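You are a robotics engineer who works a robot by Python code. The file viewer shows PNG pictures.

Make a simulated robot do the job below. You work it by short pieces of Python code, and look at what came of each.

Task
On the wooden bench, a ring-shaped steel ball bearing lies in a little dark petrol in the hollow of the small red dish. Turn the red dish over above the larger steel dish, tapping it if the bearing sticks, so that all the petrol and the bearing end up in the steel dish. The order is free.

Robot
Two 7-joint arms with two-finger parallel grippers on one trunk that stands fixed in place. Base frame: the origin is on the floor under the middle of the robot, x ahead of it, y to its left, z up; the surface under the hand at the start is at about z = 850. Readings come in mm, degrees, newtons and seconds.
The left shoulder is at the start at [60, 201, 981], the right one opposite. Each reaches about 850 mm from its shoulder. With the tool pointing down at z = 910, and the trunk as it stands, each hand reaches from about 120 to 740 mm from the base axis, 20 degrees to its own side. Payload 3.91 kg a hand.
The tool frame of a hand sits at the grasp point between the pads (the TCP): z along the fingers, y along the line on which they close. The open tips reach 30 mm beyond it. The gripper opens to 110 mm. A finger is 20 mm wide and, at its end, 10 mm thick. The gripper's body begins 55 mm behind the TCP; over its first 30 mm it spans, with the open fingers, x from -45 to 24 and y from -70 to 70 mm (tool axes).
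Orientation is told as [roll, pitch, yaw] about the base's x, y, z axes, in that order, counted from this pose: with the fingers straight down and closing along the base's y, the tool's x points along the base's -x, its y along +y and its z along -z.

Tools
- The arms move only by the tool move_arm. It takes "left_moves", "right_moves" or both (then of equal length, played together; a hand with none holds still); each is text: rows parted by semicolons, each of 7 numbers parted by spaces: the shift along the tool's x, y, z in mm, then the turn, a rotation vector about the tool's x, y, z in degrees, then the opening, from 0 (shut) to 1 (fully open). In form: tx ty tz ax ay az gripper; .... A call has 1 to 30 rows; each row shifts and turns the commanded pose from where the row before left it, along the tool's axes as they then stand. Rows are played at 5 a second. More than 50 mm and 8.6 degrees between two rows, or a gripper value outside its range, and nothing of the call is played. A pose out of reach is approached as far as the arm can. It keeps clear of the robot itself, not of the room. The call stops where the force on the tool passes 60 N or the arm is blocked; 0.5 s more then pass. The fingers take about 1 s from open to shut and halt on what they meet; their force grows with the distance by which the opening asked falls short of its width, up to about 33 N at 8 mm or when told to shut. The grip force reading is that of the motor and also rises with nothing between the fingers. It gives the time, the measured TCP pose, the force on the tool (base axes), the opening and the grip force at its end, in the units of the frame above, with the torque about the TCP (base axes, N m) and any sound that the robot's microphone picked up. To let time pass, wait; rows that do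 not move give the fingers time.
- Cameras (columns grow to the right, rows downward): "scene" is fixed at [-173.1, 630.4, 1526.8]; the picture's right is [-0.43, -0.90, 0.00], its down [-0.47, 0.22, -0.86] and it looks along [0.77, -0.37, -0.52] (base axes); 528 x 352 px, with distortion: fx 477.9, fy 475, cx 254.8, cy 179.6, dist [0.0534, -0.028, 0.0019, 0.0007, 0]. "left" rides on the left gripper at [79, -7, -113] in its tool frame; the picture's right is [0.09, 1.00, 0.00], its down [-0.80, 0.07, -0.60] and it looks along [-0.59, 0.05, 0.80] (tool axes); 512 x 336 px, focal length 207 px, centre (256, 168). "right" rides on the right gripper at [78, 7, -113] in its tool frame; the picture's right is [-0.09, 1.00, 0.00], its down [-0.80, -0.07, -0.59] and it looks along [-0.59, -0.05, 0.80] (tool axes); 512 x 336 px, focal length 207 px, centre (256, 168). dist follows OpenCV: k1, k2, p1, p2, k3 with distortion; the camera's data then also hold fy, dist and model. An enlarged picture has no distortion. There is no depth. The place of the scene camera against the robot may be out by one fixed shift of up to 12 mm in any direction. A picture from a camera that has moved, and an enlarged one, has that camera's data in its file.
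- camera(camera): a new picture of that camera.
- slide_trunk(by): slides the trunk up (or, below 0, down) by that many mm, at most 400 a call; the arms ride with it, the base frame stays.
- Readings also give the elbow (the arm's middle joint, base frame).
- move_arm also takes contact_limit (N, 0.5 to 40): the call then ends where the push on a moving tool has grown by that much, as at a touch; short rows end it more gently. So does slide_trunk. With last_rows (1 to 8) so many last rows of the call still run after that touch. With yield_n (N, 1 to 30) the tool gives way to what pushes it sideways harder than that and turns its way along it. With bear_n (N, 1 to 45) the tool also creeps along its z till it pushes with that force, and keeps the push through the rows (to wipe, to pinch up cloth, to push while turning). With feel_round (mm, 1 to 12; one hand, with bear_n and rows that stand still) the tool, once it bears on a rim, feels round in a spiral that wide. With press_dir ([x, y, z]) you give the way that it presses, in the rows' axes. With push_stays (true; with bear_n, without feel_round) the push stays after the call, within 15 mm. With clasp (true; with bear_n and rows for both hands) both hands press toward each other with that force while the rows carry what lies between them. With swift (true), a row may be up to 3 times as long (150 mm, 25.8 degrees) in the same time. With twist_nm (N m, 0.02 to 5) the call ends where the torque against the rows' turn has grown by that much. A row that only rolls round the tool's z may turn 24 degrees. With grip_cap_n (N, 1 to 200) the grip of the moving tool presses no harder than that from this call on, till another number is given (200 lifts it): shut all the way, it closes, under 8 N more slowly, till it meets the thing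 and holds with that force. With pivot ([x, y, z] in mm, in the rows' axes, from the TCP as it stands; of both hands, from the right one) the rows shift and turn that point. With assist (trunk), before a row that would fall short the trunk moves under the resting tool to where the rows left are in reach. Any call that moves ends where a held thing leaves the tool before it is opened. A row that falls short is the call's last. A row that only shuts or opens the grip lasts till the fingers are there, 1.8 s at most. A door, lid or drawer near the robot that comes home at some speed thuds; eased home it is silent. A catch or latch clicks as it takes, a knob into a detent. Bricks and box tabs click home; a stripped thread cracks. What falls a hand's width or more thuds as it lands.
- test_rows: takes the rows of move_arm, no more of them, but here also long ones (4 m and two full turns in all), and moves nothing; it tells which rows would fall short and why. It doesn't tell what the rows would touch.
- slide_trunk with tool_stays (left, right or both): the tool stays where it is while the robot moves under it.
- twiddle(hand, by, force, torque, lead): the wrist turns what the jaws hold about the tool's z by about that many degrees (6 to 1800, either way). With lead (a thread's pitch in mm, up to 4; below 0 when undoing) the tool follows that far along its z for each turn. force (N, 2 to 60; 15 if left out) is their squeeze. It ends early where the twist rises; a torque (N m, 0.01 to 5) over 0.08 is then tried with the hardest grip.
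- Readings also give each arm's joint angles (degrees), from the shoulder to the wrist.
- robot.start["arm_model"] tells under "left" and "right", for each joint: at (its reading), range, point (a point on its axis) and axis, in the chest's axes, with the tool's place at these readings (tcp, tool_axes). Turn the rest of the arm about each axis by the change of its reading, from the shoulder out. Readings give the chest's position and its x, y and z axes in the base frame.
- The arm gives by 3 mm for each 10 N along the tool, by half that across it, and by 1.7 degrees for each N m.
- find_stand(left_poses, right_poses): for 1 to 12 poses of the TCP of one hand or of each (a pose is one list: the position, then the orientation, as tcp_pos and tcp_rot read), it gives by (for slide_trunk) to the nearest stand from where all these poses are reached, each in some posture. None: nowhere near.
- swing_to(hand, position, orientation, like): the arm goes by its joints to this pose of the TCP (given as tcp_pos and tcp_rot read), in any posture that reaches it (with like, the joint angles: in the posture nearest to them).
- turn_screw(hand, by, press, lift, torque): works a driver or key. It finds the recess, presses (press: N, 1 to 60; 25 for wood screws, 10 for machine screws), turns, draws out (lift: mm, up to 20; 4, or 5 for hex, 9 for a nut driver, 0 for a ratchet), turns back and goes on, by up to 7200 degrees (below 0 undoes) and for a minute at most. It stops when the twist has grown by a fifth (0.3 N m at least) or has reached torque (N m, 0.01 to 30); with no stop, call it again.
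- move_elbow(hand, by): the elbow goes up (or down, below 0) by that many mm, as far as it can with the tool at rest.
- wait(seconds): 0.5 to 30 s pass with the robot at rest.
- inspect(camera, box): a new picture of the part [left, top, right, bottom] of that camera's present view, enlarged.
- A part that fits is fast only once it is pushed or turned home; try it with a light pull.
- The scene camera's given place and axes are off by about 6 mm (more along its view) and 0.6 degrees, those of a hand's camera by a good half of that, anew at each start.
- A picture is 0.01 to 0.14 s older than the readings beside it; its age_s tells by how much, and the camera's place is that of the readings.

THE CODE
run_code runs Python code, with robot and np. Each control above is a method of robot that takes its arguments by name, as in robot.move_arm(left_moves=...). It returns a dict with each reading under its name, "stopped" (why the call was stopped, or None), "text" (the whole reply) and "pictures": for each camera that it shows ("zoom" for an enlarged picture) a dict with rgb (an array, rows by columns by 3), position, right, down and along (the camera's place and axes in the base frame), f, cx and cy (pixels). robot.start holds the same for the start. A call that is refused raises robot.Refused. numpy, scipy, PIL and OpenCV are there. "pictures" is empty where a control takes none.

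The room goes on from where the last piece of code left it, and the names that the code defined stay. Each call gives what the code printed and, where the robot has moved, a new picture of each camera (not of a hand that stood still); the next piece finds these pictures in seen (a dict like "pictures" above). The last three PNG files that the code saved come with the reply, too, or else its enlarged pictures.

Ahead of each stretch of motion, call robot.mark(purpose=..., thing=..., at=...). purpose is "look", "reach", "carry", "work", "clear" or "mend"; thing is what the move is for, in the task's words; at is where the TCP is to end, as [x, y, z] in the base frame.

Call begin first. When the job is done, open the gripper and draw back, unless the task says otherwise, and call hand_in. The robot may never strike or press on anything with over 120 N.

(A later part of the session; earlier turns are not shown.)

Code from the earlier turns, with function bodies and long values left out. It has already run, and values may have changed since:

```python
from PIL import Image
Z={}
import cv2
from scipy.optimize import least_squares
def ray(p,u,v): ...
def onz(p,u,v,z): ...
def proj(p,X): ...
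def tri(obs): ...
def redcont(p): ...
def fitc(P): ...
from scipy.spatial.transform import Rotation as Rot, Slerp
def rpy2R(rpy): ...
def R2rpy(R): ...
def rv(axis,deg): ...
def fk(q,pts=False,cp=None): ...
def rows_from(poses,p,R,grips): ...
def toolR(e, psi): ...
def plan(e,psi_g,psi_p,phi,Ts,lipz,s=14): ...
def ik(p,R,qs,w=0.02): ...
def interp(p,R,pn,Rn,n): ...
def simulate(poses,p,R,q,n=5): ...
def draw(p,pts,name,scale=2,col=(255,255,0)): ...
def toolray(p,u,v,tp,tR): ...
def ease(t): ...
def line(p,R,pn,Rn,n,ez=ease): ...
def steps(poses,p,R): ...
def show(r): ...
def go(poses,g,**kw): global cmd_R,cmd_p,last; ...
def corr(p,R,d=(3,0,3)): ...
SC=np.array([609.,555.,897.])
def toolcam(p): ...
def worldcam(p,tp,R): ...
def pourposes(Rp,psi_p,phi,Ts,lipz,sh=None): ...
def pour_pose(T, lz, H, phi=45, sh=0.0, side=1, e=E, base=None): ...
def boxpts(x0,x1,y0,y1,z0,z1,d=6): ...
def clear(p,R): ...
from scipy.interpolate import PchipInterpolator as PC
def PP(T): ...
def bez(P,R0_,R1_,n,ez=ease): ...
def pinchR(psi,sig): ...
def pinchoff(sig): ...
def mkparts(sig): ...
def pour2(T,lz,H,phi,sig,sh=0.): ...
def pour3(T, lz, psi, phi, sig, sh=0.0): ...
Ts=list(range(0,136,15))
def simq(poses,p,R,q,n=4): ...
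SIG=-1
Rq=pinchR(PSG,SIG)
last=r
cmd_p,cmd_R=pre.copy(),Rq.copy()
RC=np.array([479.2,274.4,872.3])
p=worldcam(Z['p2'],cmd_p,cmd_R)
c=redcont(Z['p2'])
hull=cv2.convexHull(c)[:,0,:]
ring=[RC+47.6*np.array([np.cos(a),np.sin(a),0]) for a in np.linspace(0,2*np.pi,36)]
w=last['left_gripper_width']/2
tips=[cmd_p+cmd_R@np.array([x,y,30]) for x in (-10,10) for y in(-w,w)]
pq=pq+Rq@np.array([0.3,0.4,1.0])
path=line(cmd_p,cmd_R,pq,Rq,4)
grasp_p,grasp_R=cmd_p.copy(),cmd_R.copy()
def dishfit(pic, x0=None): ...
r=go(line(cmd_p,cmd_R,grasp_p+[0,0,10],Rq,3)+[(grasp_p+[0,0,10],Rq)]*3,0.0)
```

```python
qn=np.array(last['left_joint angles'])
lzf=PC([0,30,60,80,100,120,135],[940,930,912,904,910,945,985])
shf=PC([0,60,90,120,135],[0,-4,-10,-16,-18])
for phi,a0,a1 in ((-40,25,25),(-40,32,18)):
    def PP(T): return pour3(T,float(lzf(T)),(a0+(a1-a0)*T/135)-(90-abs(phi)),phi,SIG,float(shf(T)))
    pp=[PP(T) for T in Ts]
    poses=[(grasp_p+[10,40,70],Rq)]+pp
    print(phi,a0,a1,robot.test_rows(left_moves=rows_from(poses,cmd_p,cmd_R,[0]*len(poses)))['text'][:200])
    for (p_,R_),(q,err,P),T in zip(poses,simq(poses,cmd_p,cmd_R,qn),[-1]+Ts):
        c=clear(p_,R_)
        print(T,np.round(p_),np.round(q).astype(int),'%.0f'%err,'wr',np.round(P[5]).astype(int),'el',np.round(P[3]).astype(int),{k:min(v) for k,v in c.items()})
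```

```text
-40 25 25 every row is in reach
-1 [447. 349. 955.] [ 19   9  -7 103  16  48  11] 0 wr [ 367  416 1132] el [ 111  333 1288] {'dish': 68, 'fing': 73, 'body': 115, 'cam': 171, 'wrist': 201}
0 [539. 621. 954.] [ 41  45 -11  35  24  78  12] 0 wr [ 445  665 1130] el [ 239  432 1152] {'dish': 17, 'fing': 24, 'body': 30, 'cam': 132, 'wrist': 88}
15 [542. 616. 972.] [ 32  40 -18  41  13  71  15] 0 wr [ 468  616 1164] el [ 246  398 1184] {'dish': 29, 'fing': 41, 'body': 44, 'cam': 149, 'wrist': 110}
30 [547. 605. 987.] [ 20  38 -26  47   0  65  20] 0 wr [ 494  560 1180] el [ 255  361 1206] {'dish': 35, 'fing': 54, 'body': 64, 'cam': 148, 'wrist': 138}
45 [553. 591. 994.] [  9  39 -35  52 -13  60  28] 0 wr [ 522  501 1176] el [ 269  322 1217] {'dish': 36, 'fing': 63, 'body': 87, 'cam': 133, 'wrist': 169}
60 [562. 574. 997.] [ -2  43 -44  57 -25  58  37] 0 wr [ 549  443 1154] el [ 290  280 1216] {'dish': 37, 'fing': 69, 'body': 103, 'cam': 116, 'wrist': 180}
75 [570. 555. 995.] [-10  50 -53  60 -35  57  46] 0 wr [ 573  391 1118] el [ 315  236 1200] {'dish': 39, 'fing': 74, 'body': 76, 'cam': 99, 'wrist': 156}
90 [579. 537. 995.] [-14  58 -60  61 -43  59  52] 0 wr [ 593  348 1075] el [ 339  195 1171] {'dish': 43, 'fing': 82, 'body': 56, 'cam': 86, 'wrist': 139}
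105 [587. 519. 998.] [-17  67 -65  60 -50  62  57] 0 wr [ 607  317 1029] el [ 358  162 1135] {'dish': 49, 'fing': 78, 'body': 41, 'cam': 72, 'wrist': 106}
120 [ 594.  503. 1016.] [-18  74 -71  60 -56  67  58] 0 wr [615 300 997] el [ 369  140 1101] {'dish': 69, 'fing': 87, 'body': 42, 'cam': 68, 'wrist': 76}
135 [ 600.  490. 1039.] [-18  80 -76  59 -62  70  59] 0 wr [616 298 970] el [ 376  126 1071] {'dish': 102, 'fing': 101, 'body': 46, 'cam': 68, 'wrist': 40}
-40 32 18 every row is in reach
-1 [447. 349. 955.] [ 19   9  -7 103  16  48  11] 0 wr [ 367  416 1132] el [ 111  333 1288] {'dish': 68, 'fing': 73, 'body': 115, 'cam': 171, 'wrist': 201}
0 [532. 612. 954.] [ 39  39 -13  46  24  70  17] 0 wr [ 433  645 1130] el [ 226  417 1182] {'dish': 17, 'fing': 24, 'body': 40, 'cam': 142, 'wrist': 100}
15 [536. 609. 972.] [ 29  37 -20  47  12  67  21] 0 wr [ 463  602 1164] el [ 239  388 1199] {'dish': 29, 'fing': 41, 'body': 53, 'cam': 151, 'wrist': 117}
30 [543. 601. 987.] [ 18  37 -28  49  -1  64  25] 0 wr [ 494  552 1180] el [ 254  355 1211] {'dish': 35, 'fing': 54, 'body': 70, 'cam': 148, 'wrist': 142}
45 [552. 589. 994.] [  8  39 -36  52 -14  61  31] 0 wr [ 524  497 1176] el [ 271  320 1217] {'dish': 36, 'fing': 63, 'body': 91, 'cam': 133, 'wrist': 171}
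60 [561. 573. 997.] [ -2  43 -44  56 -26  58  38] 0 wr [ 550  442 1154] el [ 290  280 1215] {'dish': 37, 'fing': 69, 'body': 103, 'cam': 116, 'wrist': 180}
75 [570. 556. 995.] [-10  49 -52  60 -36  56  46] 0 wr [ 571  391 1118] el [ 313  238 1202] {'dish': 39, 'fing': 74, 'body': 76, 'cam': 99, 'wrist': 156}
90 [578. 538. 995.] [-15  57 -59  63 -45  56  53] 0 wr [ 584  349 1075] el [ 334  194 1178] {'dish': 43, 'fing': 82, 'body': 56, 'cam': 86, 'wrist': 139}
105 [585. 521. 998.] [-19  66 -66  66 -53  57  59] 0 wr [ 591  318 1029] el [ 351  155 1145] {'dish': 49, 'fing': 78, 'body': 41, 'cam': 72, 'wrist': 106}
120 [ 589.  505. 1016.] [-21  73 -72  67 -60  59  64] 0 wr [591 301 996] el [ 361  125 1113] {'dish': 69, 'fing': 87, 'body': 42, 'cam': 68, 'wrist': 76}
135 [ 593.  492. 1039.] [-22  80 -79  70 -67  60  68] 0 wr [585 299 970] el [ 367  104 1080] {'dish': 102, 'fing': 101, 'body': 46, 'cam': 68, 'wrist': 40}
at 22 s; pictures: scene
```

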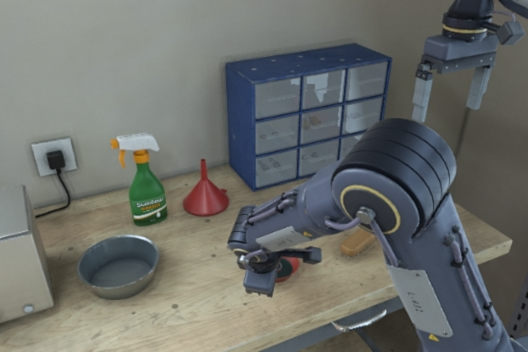

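```python
lzf=PC([0,30,60,80,100,120,135],[945,930,912,904,910,945,985])
shf=PC([0,30,60,90,120,135],[22,6,-4,-10,-16,-18])
phi,a0,a1=-40,33,18
def PP(T): return pour3(T,float(lzf(T)),(a0+(a1-a0)*T/135)-(90-abs(phi)),phi,SIG,float(shf(T)))
p1,R1=PP(0)
path=bez([cmd_p,cmd_p+[0,0,80],p1+[-45,-170,8],p1],cmd_R,R1,18)
print(steps(path,cmd_p,cmd_R))
print([min(v[0] for v in clear(*x).values()) for x in path],clear(p1,R1))
tail=[PP(T) for T in range(15,136,15)]
t=robot.test_rows(left_moves=rows_from(path+tail,cmd_p,cmd_R,[0]*27));print(t['text'])
if 'every row' in t['text'] and min(min(v[0] for v in clear(*x).values()) for x in path)>12:
    robot.mark(purpose='carry',thing='small red dish',at=[float(x) for x in np.round(p1)])
    r=go(path,0.0)
    Z['p5']=robot.inspect(camera='left', box=[140,70,340,201])['pictures']['zoom']
    print('held',dishfit(Z['p5']))
    pic=robot.camera(camera='left')['pictures']['left']
    sring=[SC+79*np.array([np.cos(a),np.sin(a),0]) for a in np.linspace(0,2*np.pi,48)]
    draw(worldcam(pic,cmd_p,cmd_R),sring,'a.png')
```

```text
[(3.0, 0.2), (8.5, 0.6), (13.3, 0.9), (17.4, 1.2), (20.9, 1.4), (23.7, 1.6), (25.8, 1.8), (27.2, 1.9), (27.9, 1.9), (27.9, 1.9), (27.2, 1.9), (25.9, 1.8), (23.8, 1.6), (21.0, 1.4), (17.5, 1.2), (13.4, 0.9), (8.5, 0.6), (3.0, 0.2)]
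[178, 179, 175, 165, 149, 129, 106, 82, 57, 34, 26, 25, 24, 25, 28, 28, 27, 26] {'dish': (27, 72, 63), 'fing': (26, 76, 88), 'body': (103, 119, 55), 'cam': (139, 175, 157), 'wrist': (200, 205, 99)}
every row is in reach
{'stopped': None, 'time_s': 25.9, 'left_tcp_pos': [543.1, 592.9, 959.4], 'left_tcp_rot': [-30.4, 0.2, 72.8], 'left_wrist_force': [-0.2, -0.5, -1.1], 'left_wrist_torque': [0.03, 0.02, -0.01], 'left_gripper_width': 2.9, 'left_grasp_force': 33.1, 'left_joint angles': [35.4, 37.0, -14.0, 49.8, 23.5, 67.4, 19.0], 'left_elbow': [228.0, 404.3, 1193.5], "left joints allow a turn about the tool's z of": [210.0, -160.0]}
["left joints allow a turn about the tool's z of: [210.0, -160.0]", 'trunk travel left (down, up): [-424.0, 166.0]']
cmd [542.7 592.6 958.8] [-30.5   0.   73. ]
held (array([ -0.4, -39. ,  40.3]), array([-0. , -1.1]))
at 26 s; pictures: scene, left, a.png
```

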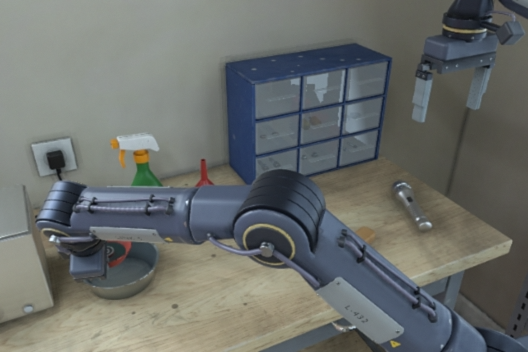

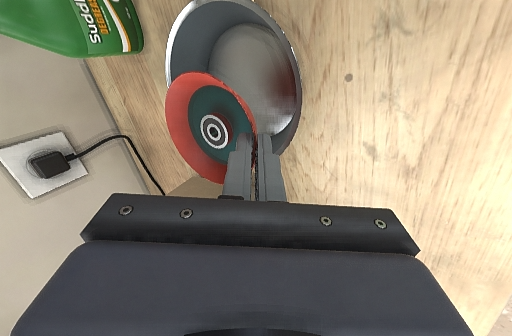

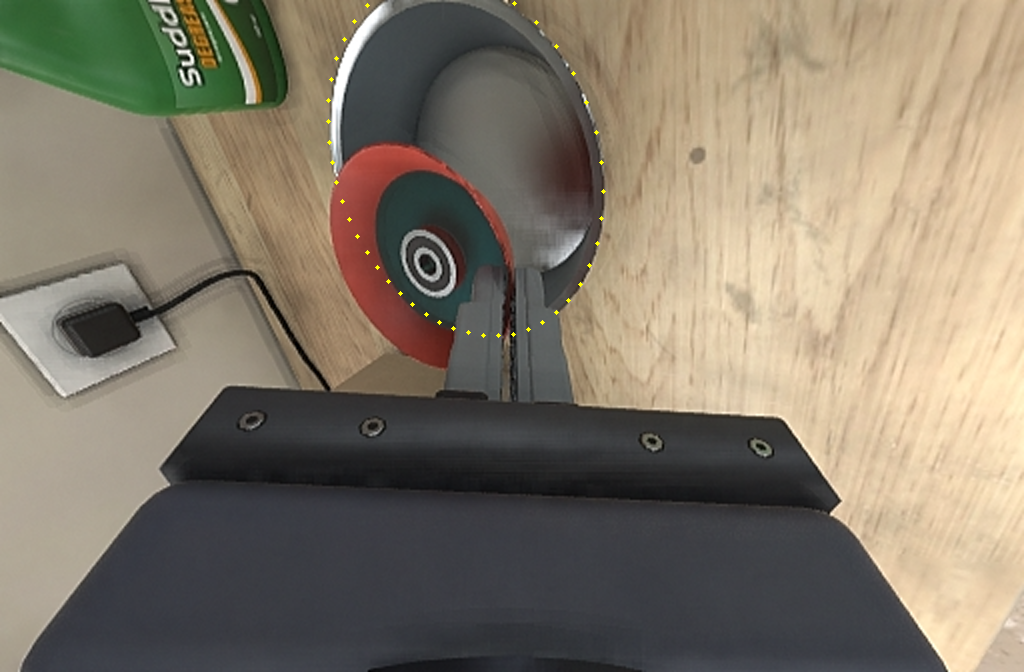

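```python
dT=np.array([1.5,3.5,5,5,4.5,4,3.5,3,3,3,3,3,3,3,3,3,3.2,3.5,3.8,4,4.2,4.4,4.4,4.4,4.4,4.2,4,3.4,2.4,1.2])
Tl=np.cumsum(dT)*105/dT.sum()
path=[PP(T) for T in Tl]
print(steps(path,cmd_p,cmd_R))
print([min(min(v) for v in clear(*x).values()) for x in path])
t=robot.test_rows(left_moves=rows_from(path,cmd_p,cmd_R,[0]*30));print(t['text'])
if 'every row' in t['text']:
    robot.mark(purpose='work',thing='small red dish',at=[float(x) for x in np.round(path[-1][0])])
    r=go(path,0.0)
    Z['q1']=robot.inspect(camera='left', box=[110,20,370,201])['pictures']['zoom']
    Z['q1s']=robot.inspect(camera='scene', box=[50,195,220,310])['pictures']['zoom']
    for n in('q1','q1s'):
        p=Z[n];Image.fromarray(p['rgb']).resize((p['rgb'].shape[1]*2,p['rgb'].shape[0]*2),Image.LANCZOS).save(n+'.png')
```

```text
[(1.8, 1.5), (4.0, 3.5), (5.3, 5.0), (4.9, 5.0), (4.2, 4.5), (3.5, 4.0), (3.0, 3.5), (2.6, 3.0), (2.6, 3.0), (2.5, 3.0), (2.5, 3.0), (2.6, 3.0), (2.7, 3.0), (2.8, 3.0), (3.0, 3.0), (3.1, 3.0), (3.5, 3.2), (4.0, 3.5), (4.5, 3.8), (5.0, 4.0), (5.4, 4.2), (5.8, 4.4), (5.8, 4.4), (5.8, 4.4), (5.7, 4.4), (5.4, 4.2), (5.0, 4.0), (4.1, 3.4), (3.0, 2.4), (1.6, 1.2)]
[27, 29, 32, 35, 36, 37, 37, 38, 38, 38, 38, 38, 37, 37, 37, 37, 37, 37, 37, 38, 38, 39, 40, 42, 43, 44, 45, 43, 42, 41]
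every row is in reach
{'stopped': None, 'time_s': 32.5, 'left_tcp_pos': [585.1, 520.0, 998.1], 'left_tcp_rot': [78.8, -38.5, 9.0], 'left_wrist_force': [0.6, -0.7, 0.0], 'left_wrist_torque': [-0.01, -0.01, 0.03], 'left_gripper_width': 2.9, 'left_grasp_force': 32.6, 'left_joint angles': [-19.0, 65.3, -65.5, 66.1, -53.5, 57.3, 59.8], 'left_elbow': [349.3, 157.9, 1146.0], "left joints allow a turn about the tool's z of": [230.0, -170.0]}
["left joints allow a turn about the tool's z of: [230.0, -170.0]", 'trunk travel left (down, up): [-424.0, 166.0]']
cmd [584.7 520.5 997.9] [ 78.8 -38.4   9.1]
at 33 s; pictures: scene, left, q1.png, q1s.png
```

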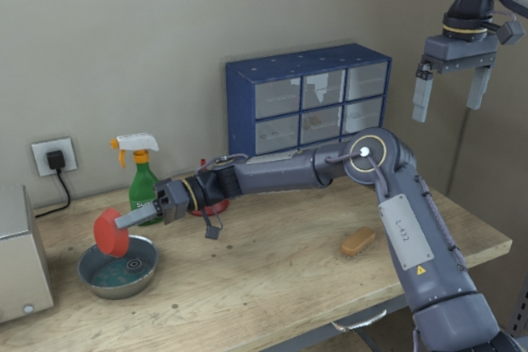

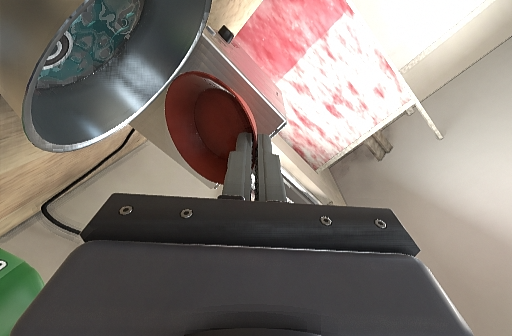

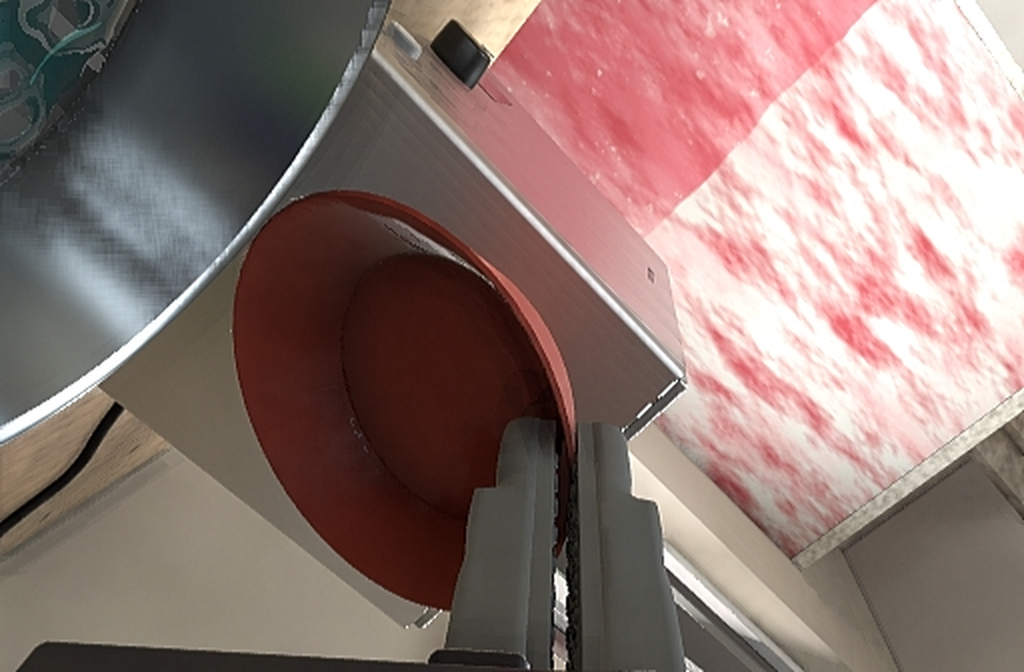

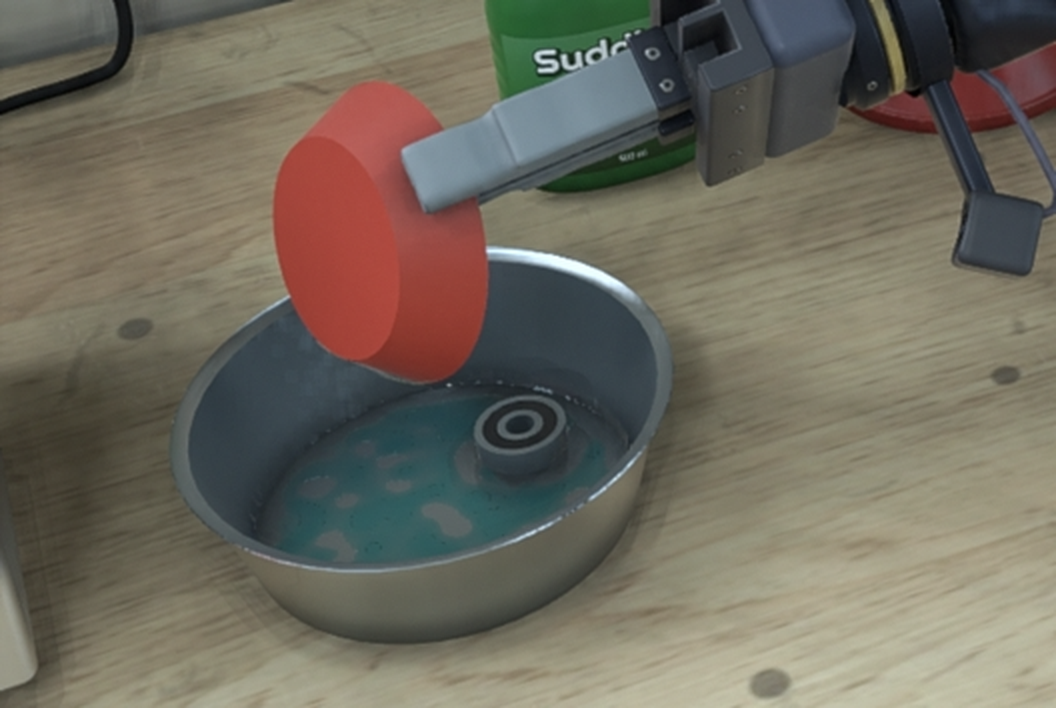

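```python
Tl=105+30*ease(np.linspace(0,1,10)[1:])
path=[PP(T) for T in Tl]
print(steps(path,cmd_p,cmd_R))
print([min(min(v) for v in clear(*x).values()) for x in path])
t=robot.test_rows(left_moves=rows_from(path,cmd_p,cmd_R,[0]*len(path)));print(t['text'])
if 'every row' in t['text']:
    robot.mark(purpose='work',thing='small red dish',at=[float(x) for x in np.round(path[-1][0])])
    r=go(path,0.0)
    r=robot.wait(seconds=3);show(r)
    Z['q2']=robot.inspect(camera='left', box=[140,60,300,195])['pictures']['zoom']
    Z['q2s']=robot.inspect(camera='scene', box=[50,180,220,310])['pictures']['zoom']
    for n in('q2','q2s'):
        p=Z[n];Image.fromarray(p['rgb']).resize((p['rgb'].shape[1]*2,p['rgb'].shape[0]*2),Image.LANCZOS).save(n+'.png')
```

```text
[(1.5, 1.0), (4.2, 2.8), (6.6, 4.0), (8.0, 4.8), (7.9, 5.0), (8.1, 4.8), (7.4, 4.0), (5.3, 2.8), (2.0, 1.0)]
[41, 41, 41, 42, 43, 45, 47, 42, 40]
every row is in reach
{'stopped': None, 'time_s': 35.8, 'left_tcp_pos': [593.2, 490.9, 1038.1], 'left_tcp_rot': [112.0, -26.9, -12.6], 'left_wrist_force': [-0.7, -0.3, -0.4], 'left_wrist_torque': [0.0, -0.01, 0.0], 'left_gripper_width': 2.9, 'left_grasp_force': 33.0, 'left_joint angles': [-22.6, 79.2, -78.2, 70.1, -68.1, 60.7, 68.5], 'left_elbow': [367.3, 101.2, 1085.8], "left joints allow a turn about the tool's z of": [240.0, -110.0]}
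["left joints allow a turn about the tool's z of: [240.0, -110.0]", 'trunk travel left (down, up): [-424.0, 166.0]']
cmd [ 592.6  491.7 1038.6] [112.  -27.  -12.7]
{'stopped': None, 'time_s': 38.8, 'left_tcp_pos': [593.2, 490.9, 1038.1], 'left_tcp_rot': [111.8, -27.0, -12.6], 'left_wrist_force': [0.7, -0.9, 0.1], 'left_mean force': [-0.02, -0.06, -0.36], 'left_wrist_torque': [0.01, 0.01, -0.02], 'left_gripper_width': 2.9, 'left_grasp_force': 33.3, 'left_joint angles': [-22.6, 79.2, -78.1, 70.1, -68.1, 60.7, 68.5], 'left_elbow': [364.5, 101.6, 1084.6]}
['trunk travel left (down, up): [-424.0, 166.0]']
at 39 s; pictures: scene, left, q2.png, q2s.png
```

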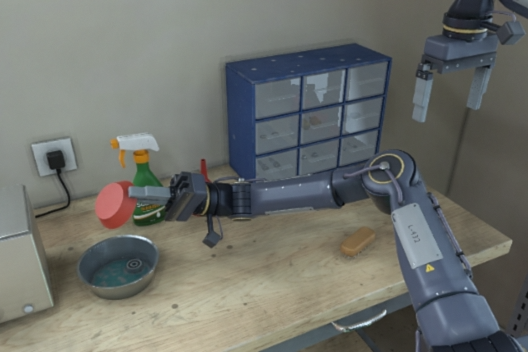

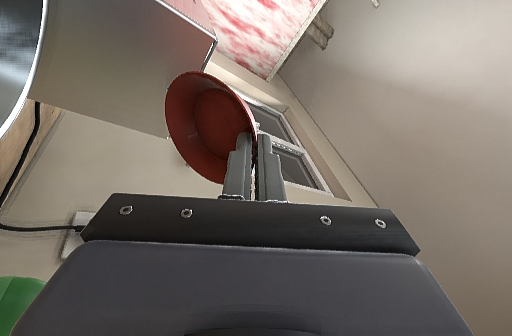

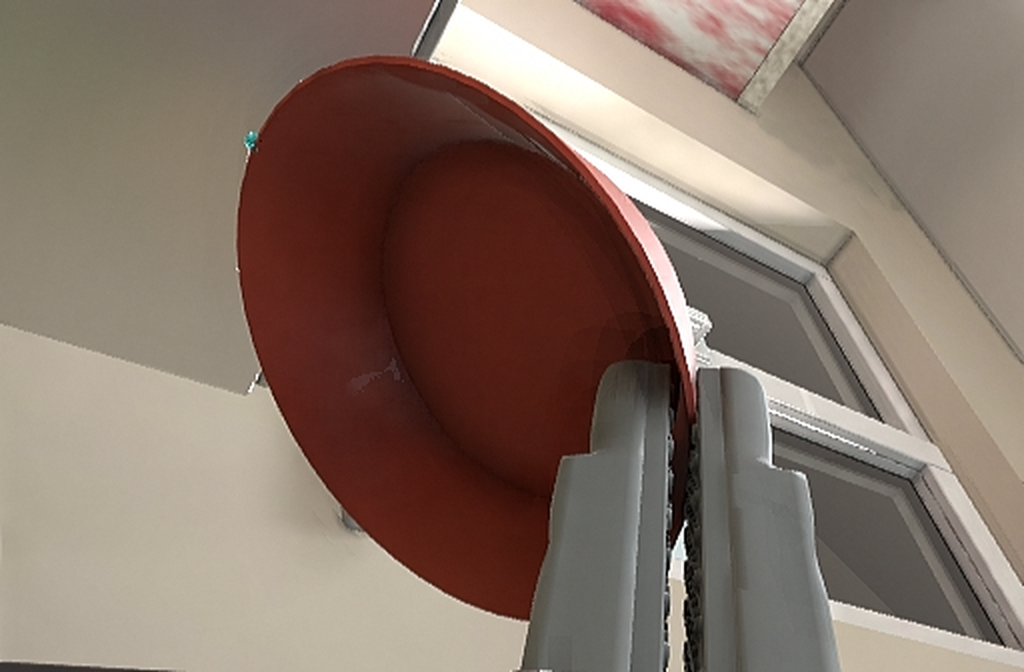

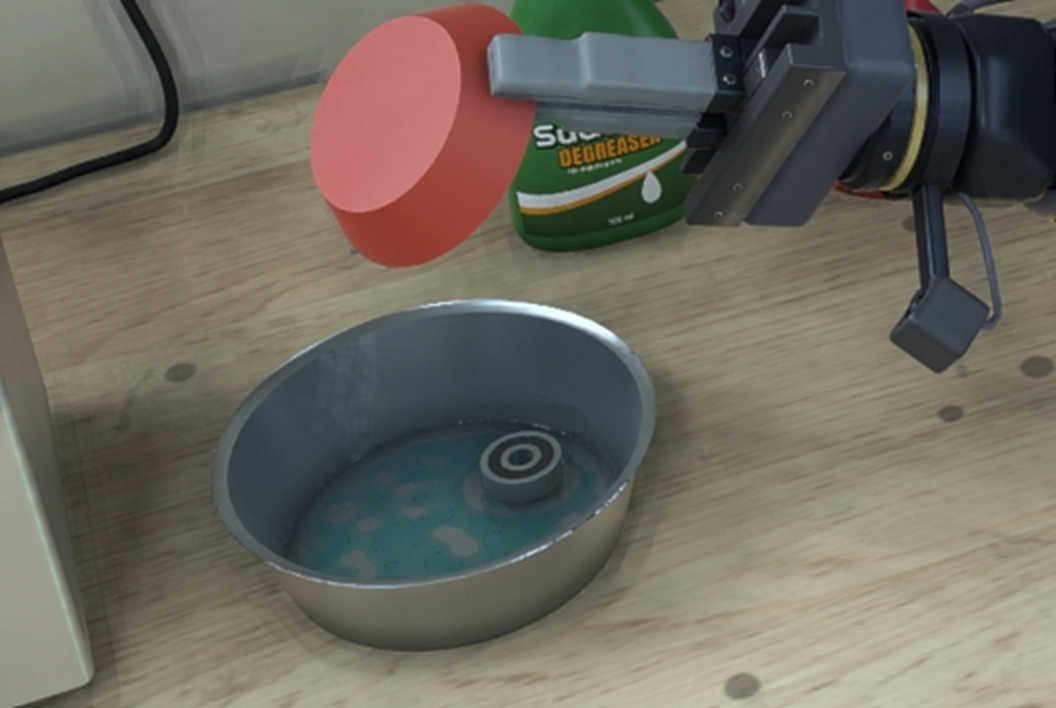

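```python
r=robot.wait(seconds=3);show(r)
Z['q3']=robot.inspect(camera='left', box=[150,65,230,118])['pictures']['zoom']
Z['q3s']=robot.inspect(camera='scene', box=[80,175,170,240])['pictures']['zoom']
for n in('q3','q3s'):
    p=Z[n];Image.fromarray(p['rgb']).resize((p['rgb'].shape[1]*2,p['rgb'].shape[0]*2),Image.LANCZOS).save(n+'.png')
```

```text
{'stopped': None, 'time_s': 41.8, 'left_tcp_pos': [593.2, 490.9, 1038.1], 'left_tcp_rot': [111.8, -27.0, -12.6], 'left_wrist_force': [0.3, -0.3, 0.3], 'left_mean force': [0.0, -0.03, -0.31], 'left_wrist_torque': [-0.04, 0.0, -0.01], 'left_gripper_width': 2.9, 'left_grasp_force': 33.2, 'left_joint angles': [-22.6, 79.2, -78.1, 70.1, -68.1, 60.7, 68.5], 'left_elbow': [364.5, 101.6, 1084.6]}
['trunk travel left (down, up): [-424.0, 166.0]']
at 42 s; pictures: scene, q3.png, q3s.png
```

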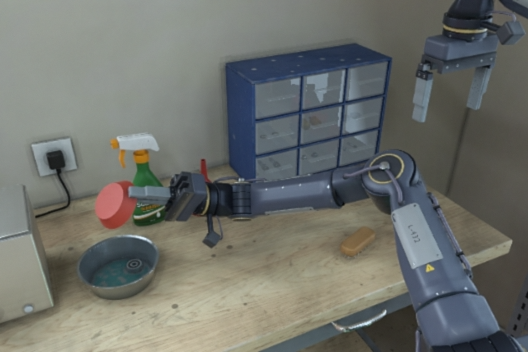

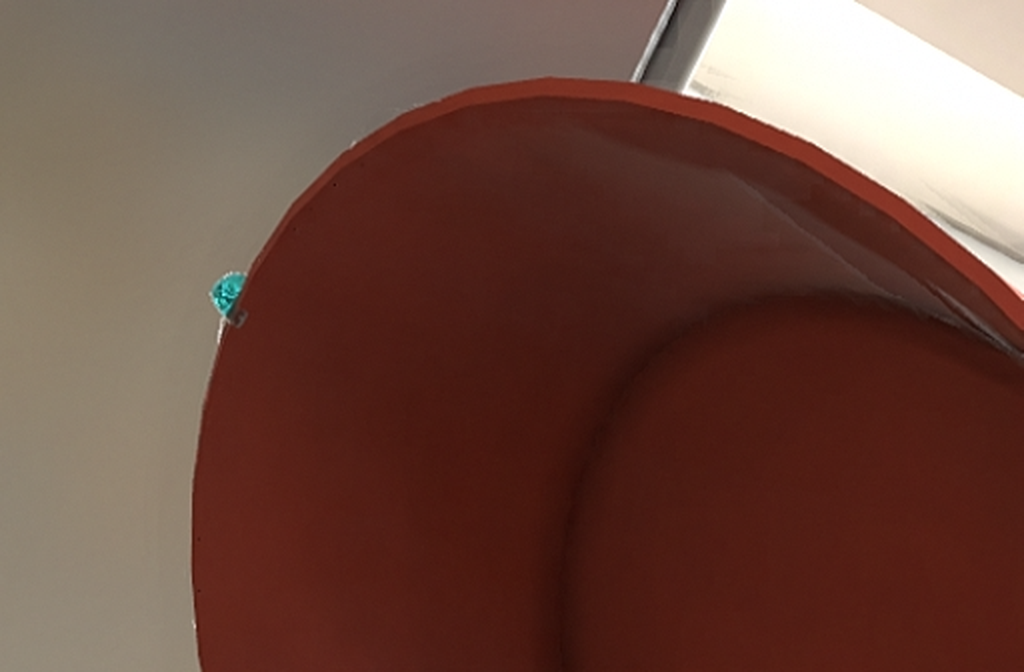

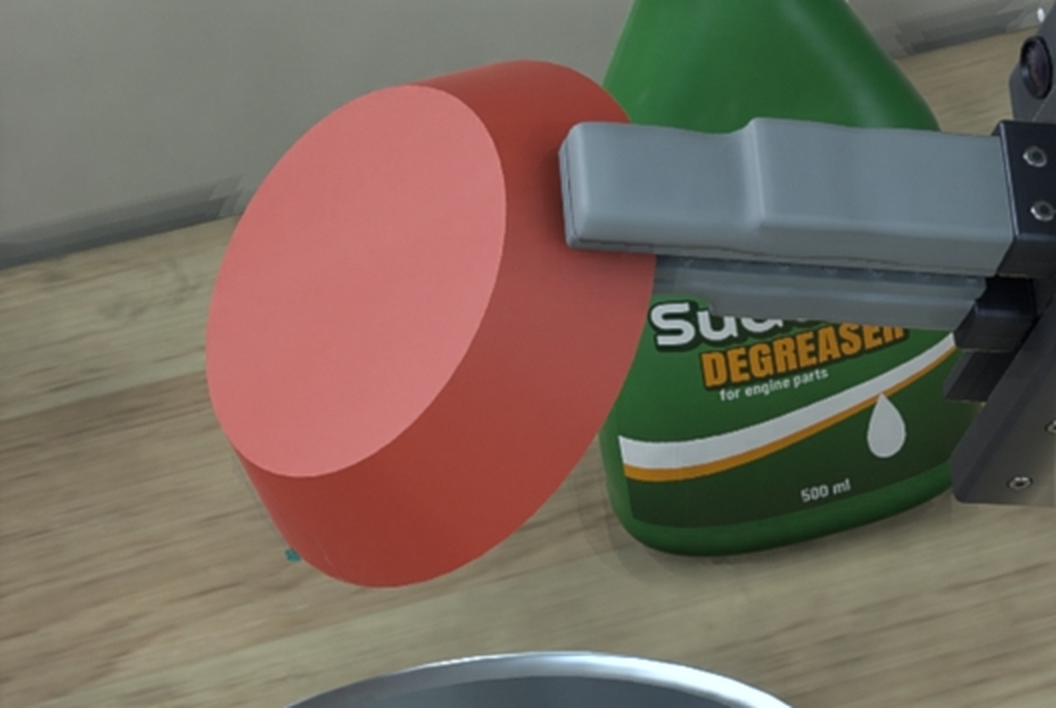

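```python
o=pinchoff(SIG)
c0=cmd_p+cmd_R@o;endp=grasp_p+[0,0,6];c1=endp+grasp_R@o
sl=Slerp([0,1],Rot.from_matrix([cmd_R,grasp_R]))
print(np.degrees(Rot.from_matrix(cmd_R.T@grasp_R).magnitude()),c0,c1)
P=[c0,c0+[-25,-40,-25],c1+[5,15,125],c1]
u=np.linspace(0,1,400)[:,None];C=(1-u)**3*P[0]+3*(1-u)**2*u*P[1]+3*(1-u)*u**2*P[2]+u**3*P[3]
s=np.r_[0,np.cumsum(np.linalg.norm(np.diff(C,axis=0),axis=1))];s/=s[-1]
N=30;path=[]
def trap(t,a=0.2):
    t=min(1,max(0,t));v=1/(1-a)
    return v*t*t/(2*a) if t<a else (1-v*(1-t)**2/(2*a) if t>1-a else v*(t-a/2))
for t in np.linspace(0,1,N+1)[1:]:
    e=ease(min(1,max(0,(t-0.25)/0.75)));R_=sl(min(1,trap(t/0.78))).as_matrix()
    c=np.array([np.interp(e,s,C[:,i]) for i in range(3)]);path.append((c-R_@o,R_))
print(steps(path,cmd_p,cmd_R))
qn=np.array(last['left_joint angles'])
n0=pinchR(0,SIG).T@np.array([0,0,1.])
for (p_,R_),(q,err,Pj) in list(zip(path,simq(path,cmd_p,cmd_R,qn,n=1)))[1::2]:
    print(np.round(p_+R_@o),'tilt %.0f'%np.degrees(np.arccos(np.clip((R_@n0)[2],-1,1))),np.round(q).astype(int),'%.0f'%err,'wr',np.round(Pj[5]).astype(int),{k:min(v) for k,v in clear(p_,R_).items()})
print(robot.test_rows(left_moves=rows_from(path,cmd_p,cmd_R,[0]*N))['text'])
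```

```text
135.1155991426496 [ 613.86052628  540.04083827 1018.72899346] [479.13194217 274.06548512 877.23535549]
[(0.6, 0.8), (1.9, 2.3), (3.1, 3.9), (4.4, 5.4), (5.6, 6.9), (5.9, 7.2), (5.9, 7.2), (5.5, 7.2), (4.0, 7.2), (5.2, 7.2), (7.7, 7.2), (10.3, 7.2), (12.8, 7.2), (15.1, 7.2), (17.1, 7.2), (18.8, 7.2), (20.3, 7.2), (21.6, 7.2), (22.6, 7.2), (23.2, 6.0), (23.2, 4.5), (22.5, 2.9), (21.1, 1.4), (19.2, 0.1), (17.3, 0.0), (14.9, 0.0), (12.3, 0.0), (9.2, 0.0), (5.8, 0.0), (2.0, 0.0)]
[ 614.  540. 1019.] tilt 132 [-23  77 -77  70 -67  60  67] 0 wr [585 296 982] {'dish': 101, 'fing': 105, 'body': 52, 'cam': 75, 'wrist': 54}
[ 614.  540. 1019.] tilt 123 [-24  71 -74  69 -63  58  62] 0 wr [ 585  294 1020] {'dish': 98, 'fing': 118, 'body': 71, 'cam': 96, 'wrist': 98}
[ 614.  540. 1019.] tilt 109 [-24  61 -68  68 -57  56  54] 0 wr [ 581  301 1076] {'dish': 94, 'fing': 131, 'body': 95, 'cam': 119, 'wrist': 156}
[ 614.  540. 1018.] tilt 94 [-22  52 -61  65 -50  56  45] 0 wr [ 574  322 1130] {'dish': 91, 'fing': 139, 'body': 119, 'cam': 141, 'wrist': 197}
[ 608.  530. 1014.] tilt 80 [-19  44 -54  63 -41  57  38] 0 wr [ 559  346 1172] {'dish': 79, 'fing': 136, 'body': 141, 'cam': 166, 'wrist': 226}
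[ 597.  510. 1009.] tilt 65 [-16  37 -48  64 -32  59  32] 0 wr [ 536  369 1203] {'dish': 66, 'fing': 123, 'body': 163, 'cam': 194, 'wrist': 254}
[ 581.  480. 1003.] tilt 51 [-13  30 -43  67 -23  61  28] 0 wr [ 506  390 1222] {'dish': 62, 'fing': 113, 'body': 185, 'cam': 215, 'wrist': 279}
[562. 443. 996.] tilt 37 [-10  23 -38  73 -13  61  25] 0 wr [ 473  409 1225] {'dish': 72, 'fing': 112, 'body': 195, 'cam': 228, 'wrist': 272}
[542. 403. 987.] tilt 22 [ -6  18 -34  80  -1  59  20] 0 wr [ 439  426 1212] {'dish': 87, 'fing': 112, 'body': 179, 'cam': 223, 'wrist': 261}
[522. 363. 974.] tilt 9 [ -2  14 -31  89  11  57  14] 0 wr [ 407  435 1182] {'dish': 96, 'fing': 111, 'body': 159, 'cam': 208, 'wrist': 247}
[504. 327. 956.] tilt 2 [  0  12 -29  98  19  53   9] 0 wr [ 383  424 1149] {'dish': 81, 'fing': 88, 'body': 133, 'cam': 187, 'wrist': 219}
[490. 298. 932.] tilt 0 [ -1  11 -28 106  22  46   7] 0 wr [ 368  400 1122] {'dish': 58, 'fing': 63, 'body': 106, 'cam': 162, 'wrist': 191}
[482. 281. 905.] tilt 0 [  0  12 -27 111  24  41   5] 0 wr [ 361  384 1096] {'dish': 32, 'fing': 37, 'body': 79, 'cam': 135, 'wrist': 165}
[480. 275. 885.] tilt 0 [  1  14 -26 113  28  37   1] 0 wr [ 358  377 1075] {'dish': 11, 'fing': 16, 'body': 59, 'cam': 115, 'wrist': 145}
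[479. 274. 877.] tilt 0 [  2  14 -26 114  29  36  -1] 0 wr [ 357  376 1068] {'dish': 4, 'fing': 9, 'body': 51, 'cam': 107, 'wrist': 137}
every row is in reach
at 42 s; pictures: scene
```

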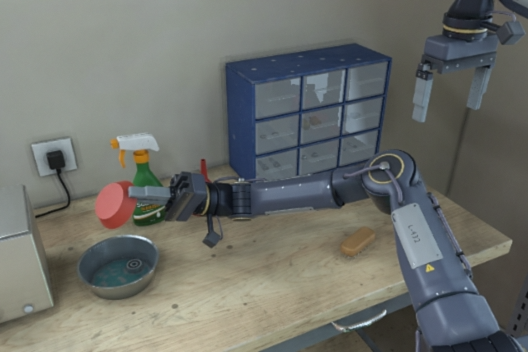

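```python
robot.mark(purpose='carry',thing='small red dish',at=[float(x) for x in np.round(grasp_p)])
r=go(path,0.0)
if r['stopped'] is None:
    Z['r1']=robot.inspect(camera='left', box=[140,70,340,201])['pictures']['zoom']
    fit=dishfit(Z['r1']);print(fit)
    if np.linalg.norm(fit[0]-np.array([-0.4,-39,40.3]))<3:
        r=go(line(cmd_p,cmd_R,grasp_p+[0,0,-0.5],grasp_R,3)+[(grasp_p+[0,0,-0.5],grasp_R)]*2,0.0,contact_limit=4)
    Z['r2']=robot.inspect(camera='left', box=[140,70,340,201])['pictures']['zoom']
    Image.fromarray(Z['r2']['rgb']).resize((1024,672),Image.LANCZOS).save('a.png')
```

```text
{'stopped': None, 'time_s': 48.0, 'left_tcp_pos': [436.8, 308.8, 891.1], 'left_tcp_rot': [-30.5, 0.1, 49.6], 'left_wrist_force': [-0.9, -0.2, 0.0], 'left_wrist_torque': [0.05, 0.02, 0.0], 'left_gripper_width': 2.9, 'left_grasp_force': 33.2, 'left_joint angles': [3.2, 13.9, -24.1, 114.1, 28.1, 35.7, -0.6], 'left_elbow': [144.0, 317.7, 1290.0], "left joints allow a turn about the tool's z of": [250.0, -200.0]}
["left joints allow a turn about the tool's z of: [250.0, -200.0]", 'trunk travel left (down, up): [-424.0, 166.0]']
cmd [437.2 309.2 891. ] [-30.5   0.   50. ]
(array([ -0.4, -39.1,  40.7]), array([ 0.1, -1.2]))
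{'stopped': None, 'time_s': 49.2, 'left_tcp_pos': [436.6, 309.1, 885.5], 'left_tcp_rot': [-30.7, 0.0, 49.6], 'left_wrist_force': [0.1, -0.3, 1.7], 'left_mean force': [0.07, -0.03, 2.01], 'left_wrist_torque': [-0.11, -0.04, 0.01], 'left_gripper_width': 2.9, 'left_grasp_force': 32.7, 'left_joint angles': [4.2, 14.5, -23.6, 114.4, 29.5, 35.1, -2.3], 'left_elbow': [146.2, 318.8, 1287.0], "left joints allow a turn about the tool's z of": [250.0, -200.0]}
["left joints allow a turn about the tool's z of: [250.0, -200.0]", 'trunk travel left (down, up): [-424.0, 166.0]']
cmd [437.2 309.2 884.5] [-30.5   0.   50. ]
at 49 s; pictures: scene, left, a.png
```

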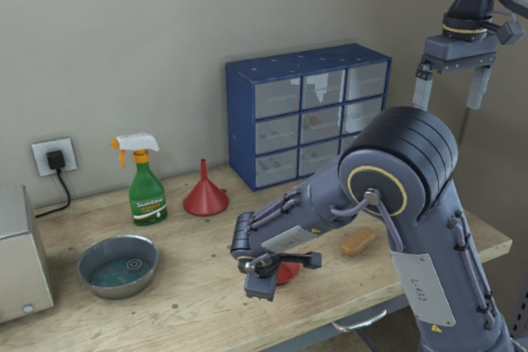

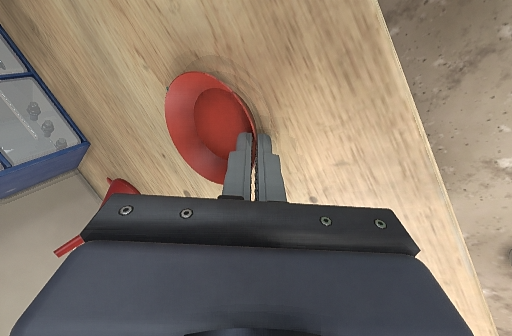

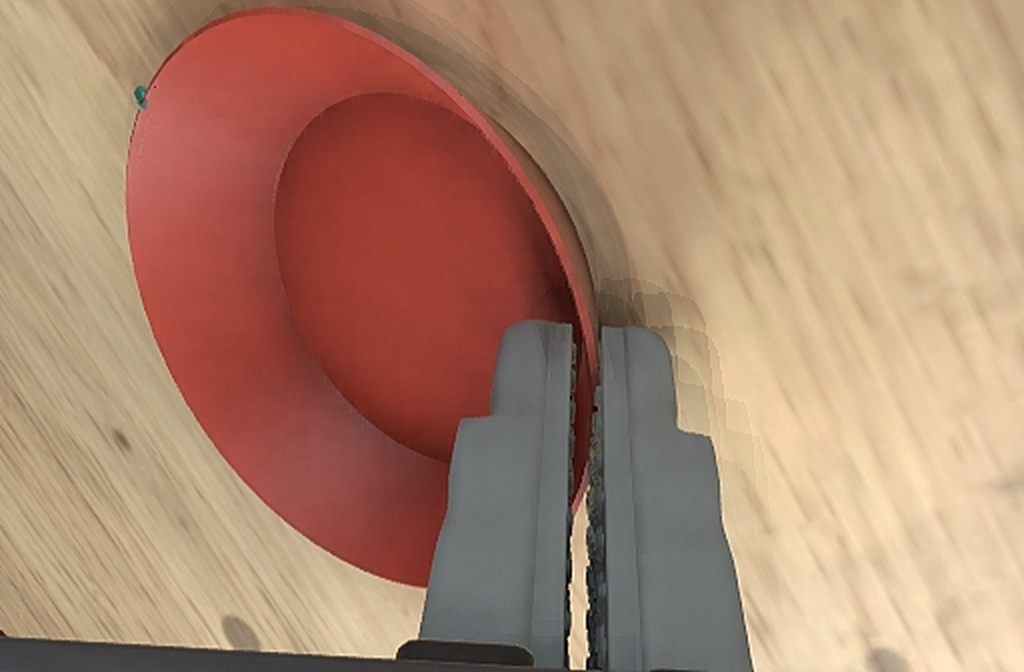

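```python
endp=cmd_p-cmd_R[:,2]*130
robot.mark(purpose='clear',thing='small red dish',at=[float(x) for x in np.round(endp)])
back=line(cmd_p,cmd_R,endp,cmd_R,10)
path=[(cmd_p,cmd_R)]*2+back
g=[0.115,0.115]+[0.115,0.115,0.115,0.115,0.3,0.5,0.7,0.9,1,1]
t=robot.test_rows(left_moves=rows_from(path,cmd_p,cmd_R,g));print(t['text'])
r=go(path,g)
Z['e1']=robot.inspect(camera='scene', box=[50,195,220,310])['pictures']['zoom']
Z['e2']=robot.inspect(camera='right', box=[325,50,512,190])['pictures']['zoom']
Z['e3']=robot.camera(camera='left')['pictures']['left']
for n in('e1','e2','e3'):
    p=Z[n];Image.fromarray(p['rgb']).resize((p['rgb'].shape[1]*2,p['rgb'].shape[0]*2),Image.LANCZOS).save(n+'.png')
```

```text
every row is in reach
{'stopped': None, 'time_s': 52.8, 'left_tcp_pos': [387.8, 350.4, 996.2], 'left_tcp_rot': [-30.3, 0.3, 50.1], 'left_wrist_force': [-0.7, -0.7, 0.2], 'left_wrist_torque': [-0.02, -0.01, 0.0], 'left_gripper_width': 110.0, 'left_grasp_force': 0.1, 'left_joint angles': [1.3, -3.6, -26.2, 108.2, 11.2, 55.6, 13.6], 'left_elbow': [37.8, 316.4, 1298.3], "left joints allow a turn about the tool's z of": [250.0, -160.0]}
["left joints allow a turn about the tool's z of: [250.0, -160.0]", 'trunk travel left (down, up): [-424.0, 166.0]']
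cmd [386.7 351.7 996.5] [-30.5   0.   50. ]
at 53 s; pictures: scene, left, e1.png, e2.png, e3.png
```

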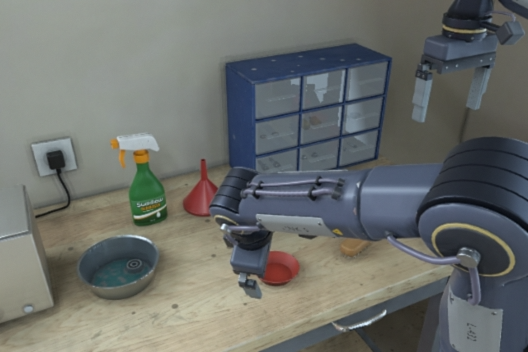

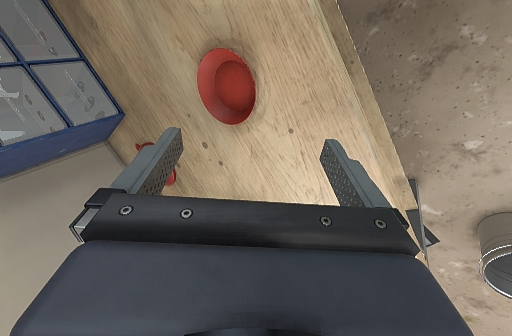

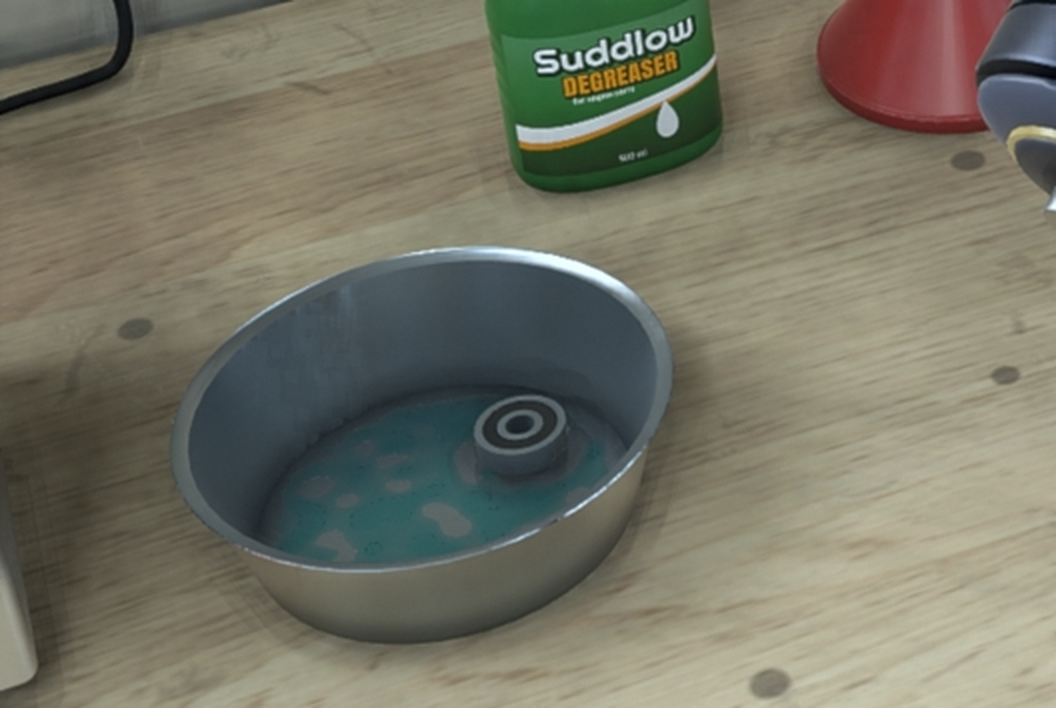

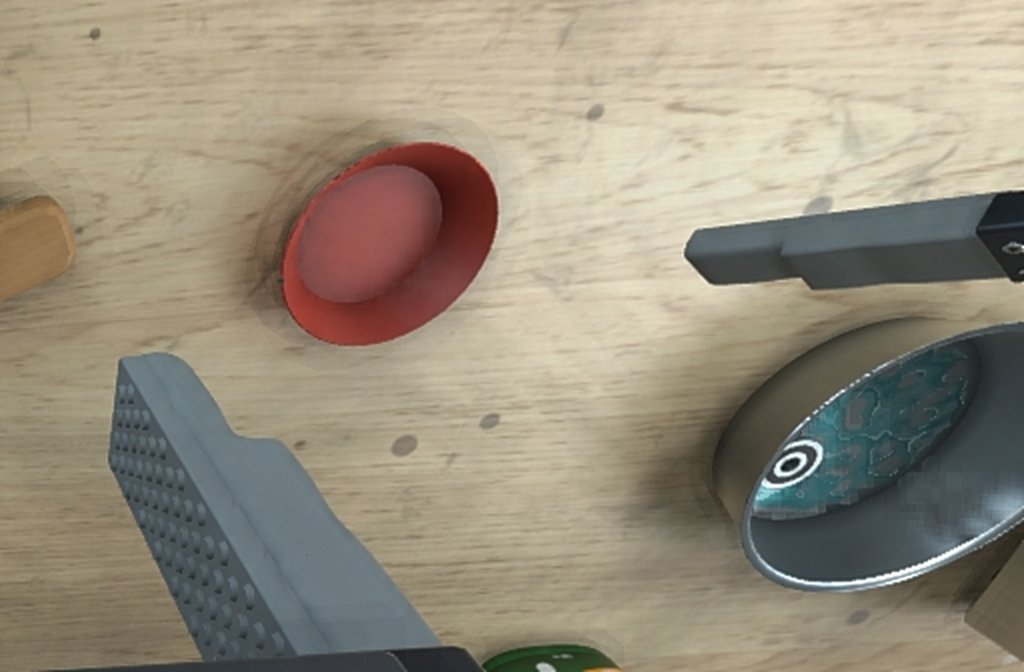

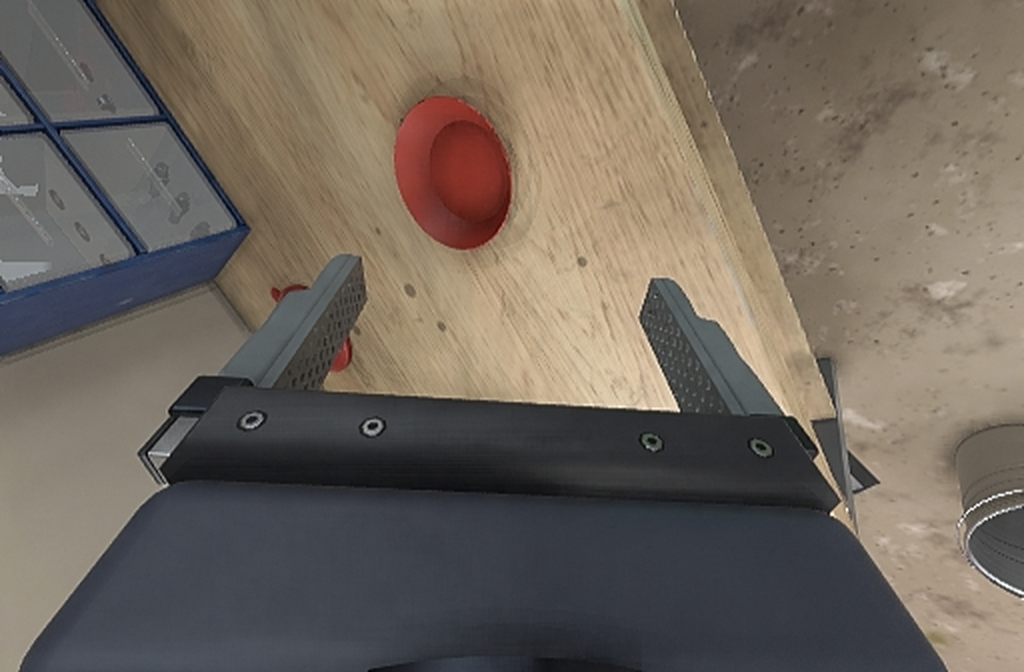

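Request:
hand_in()

```text
Handed in.
```

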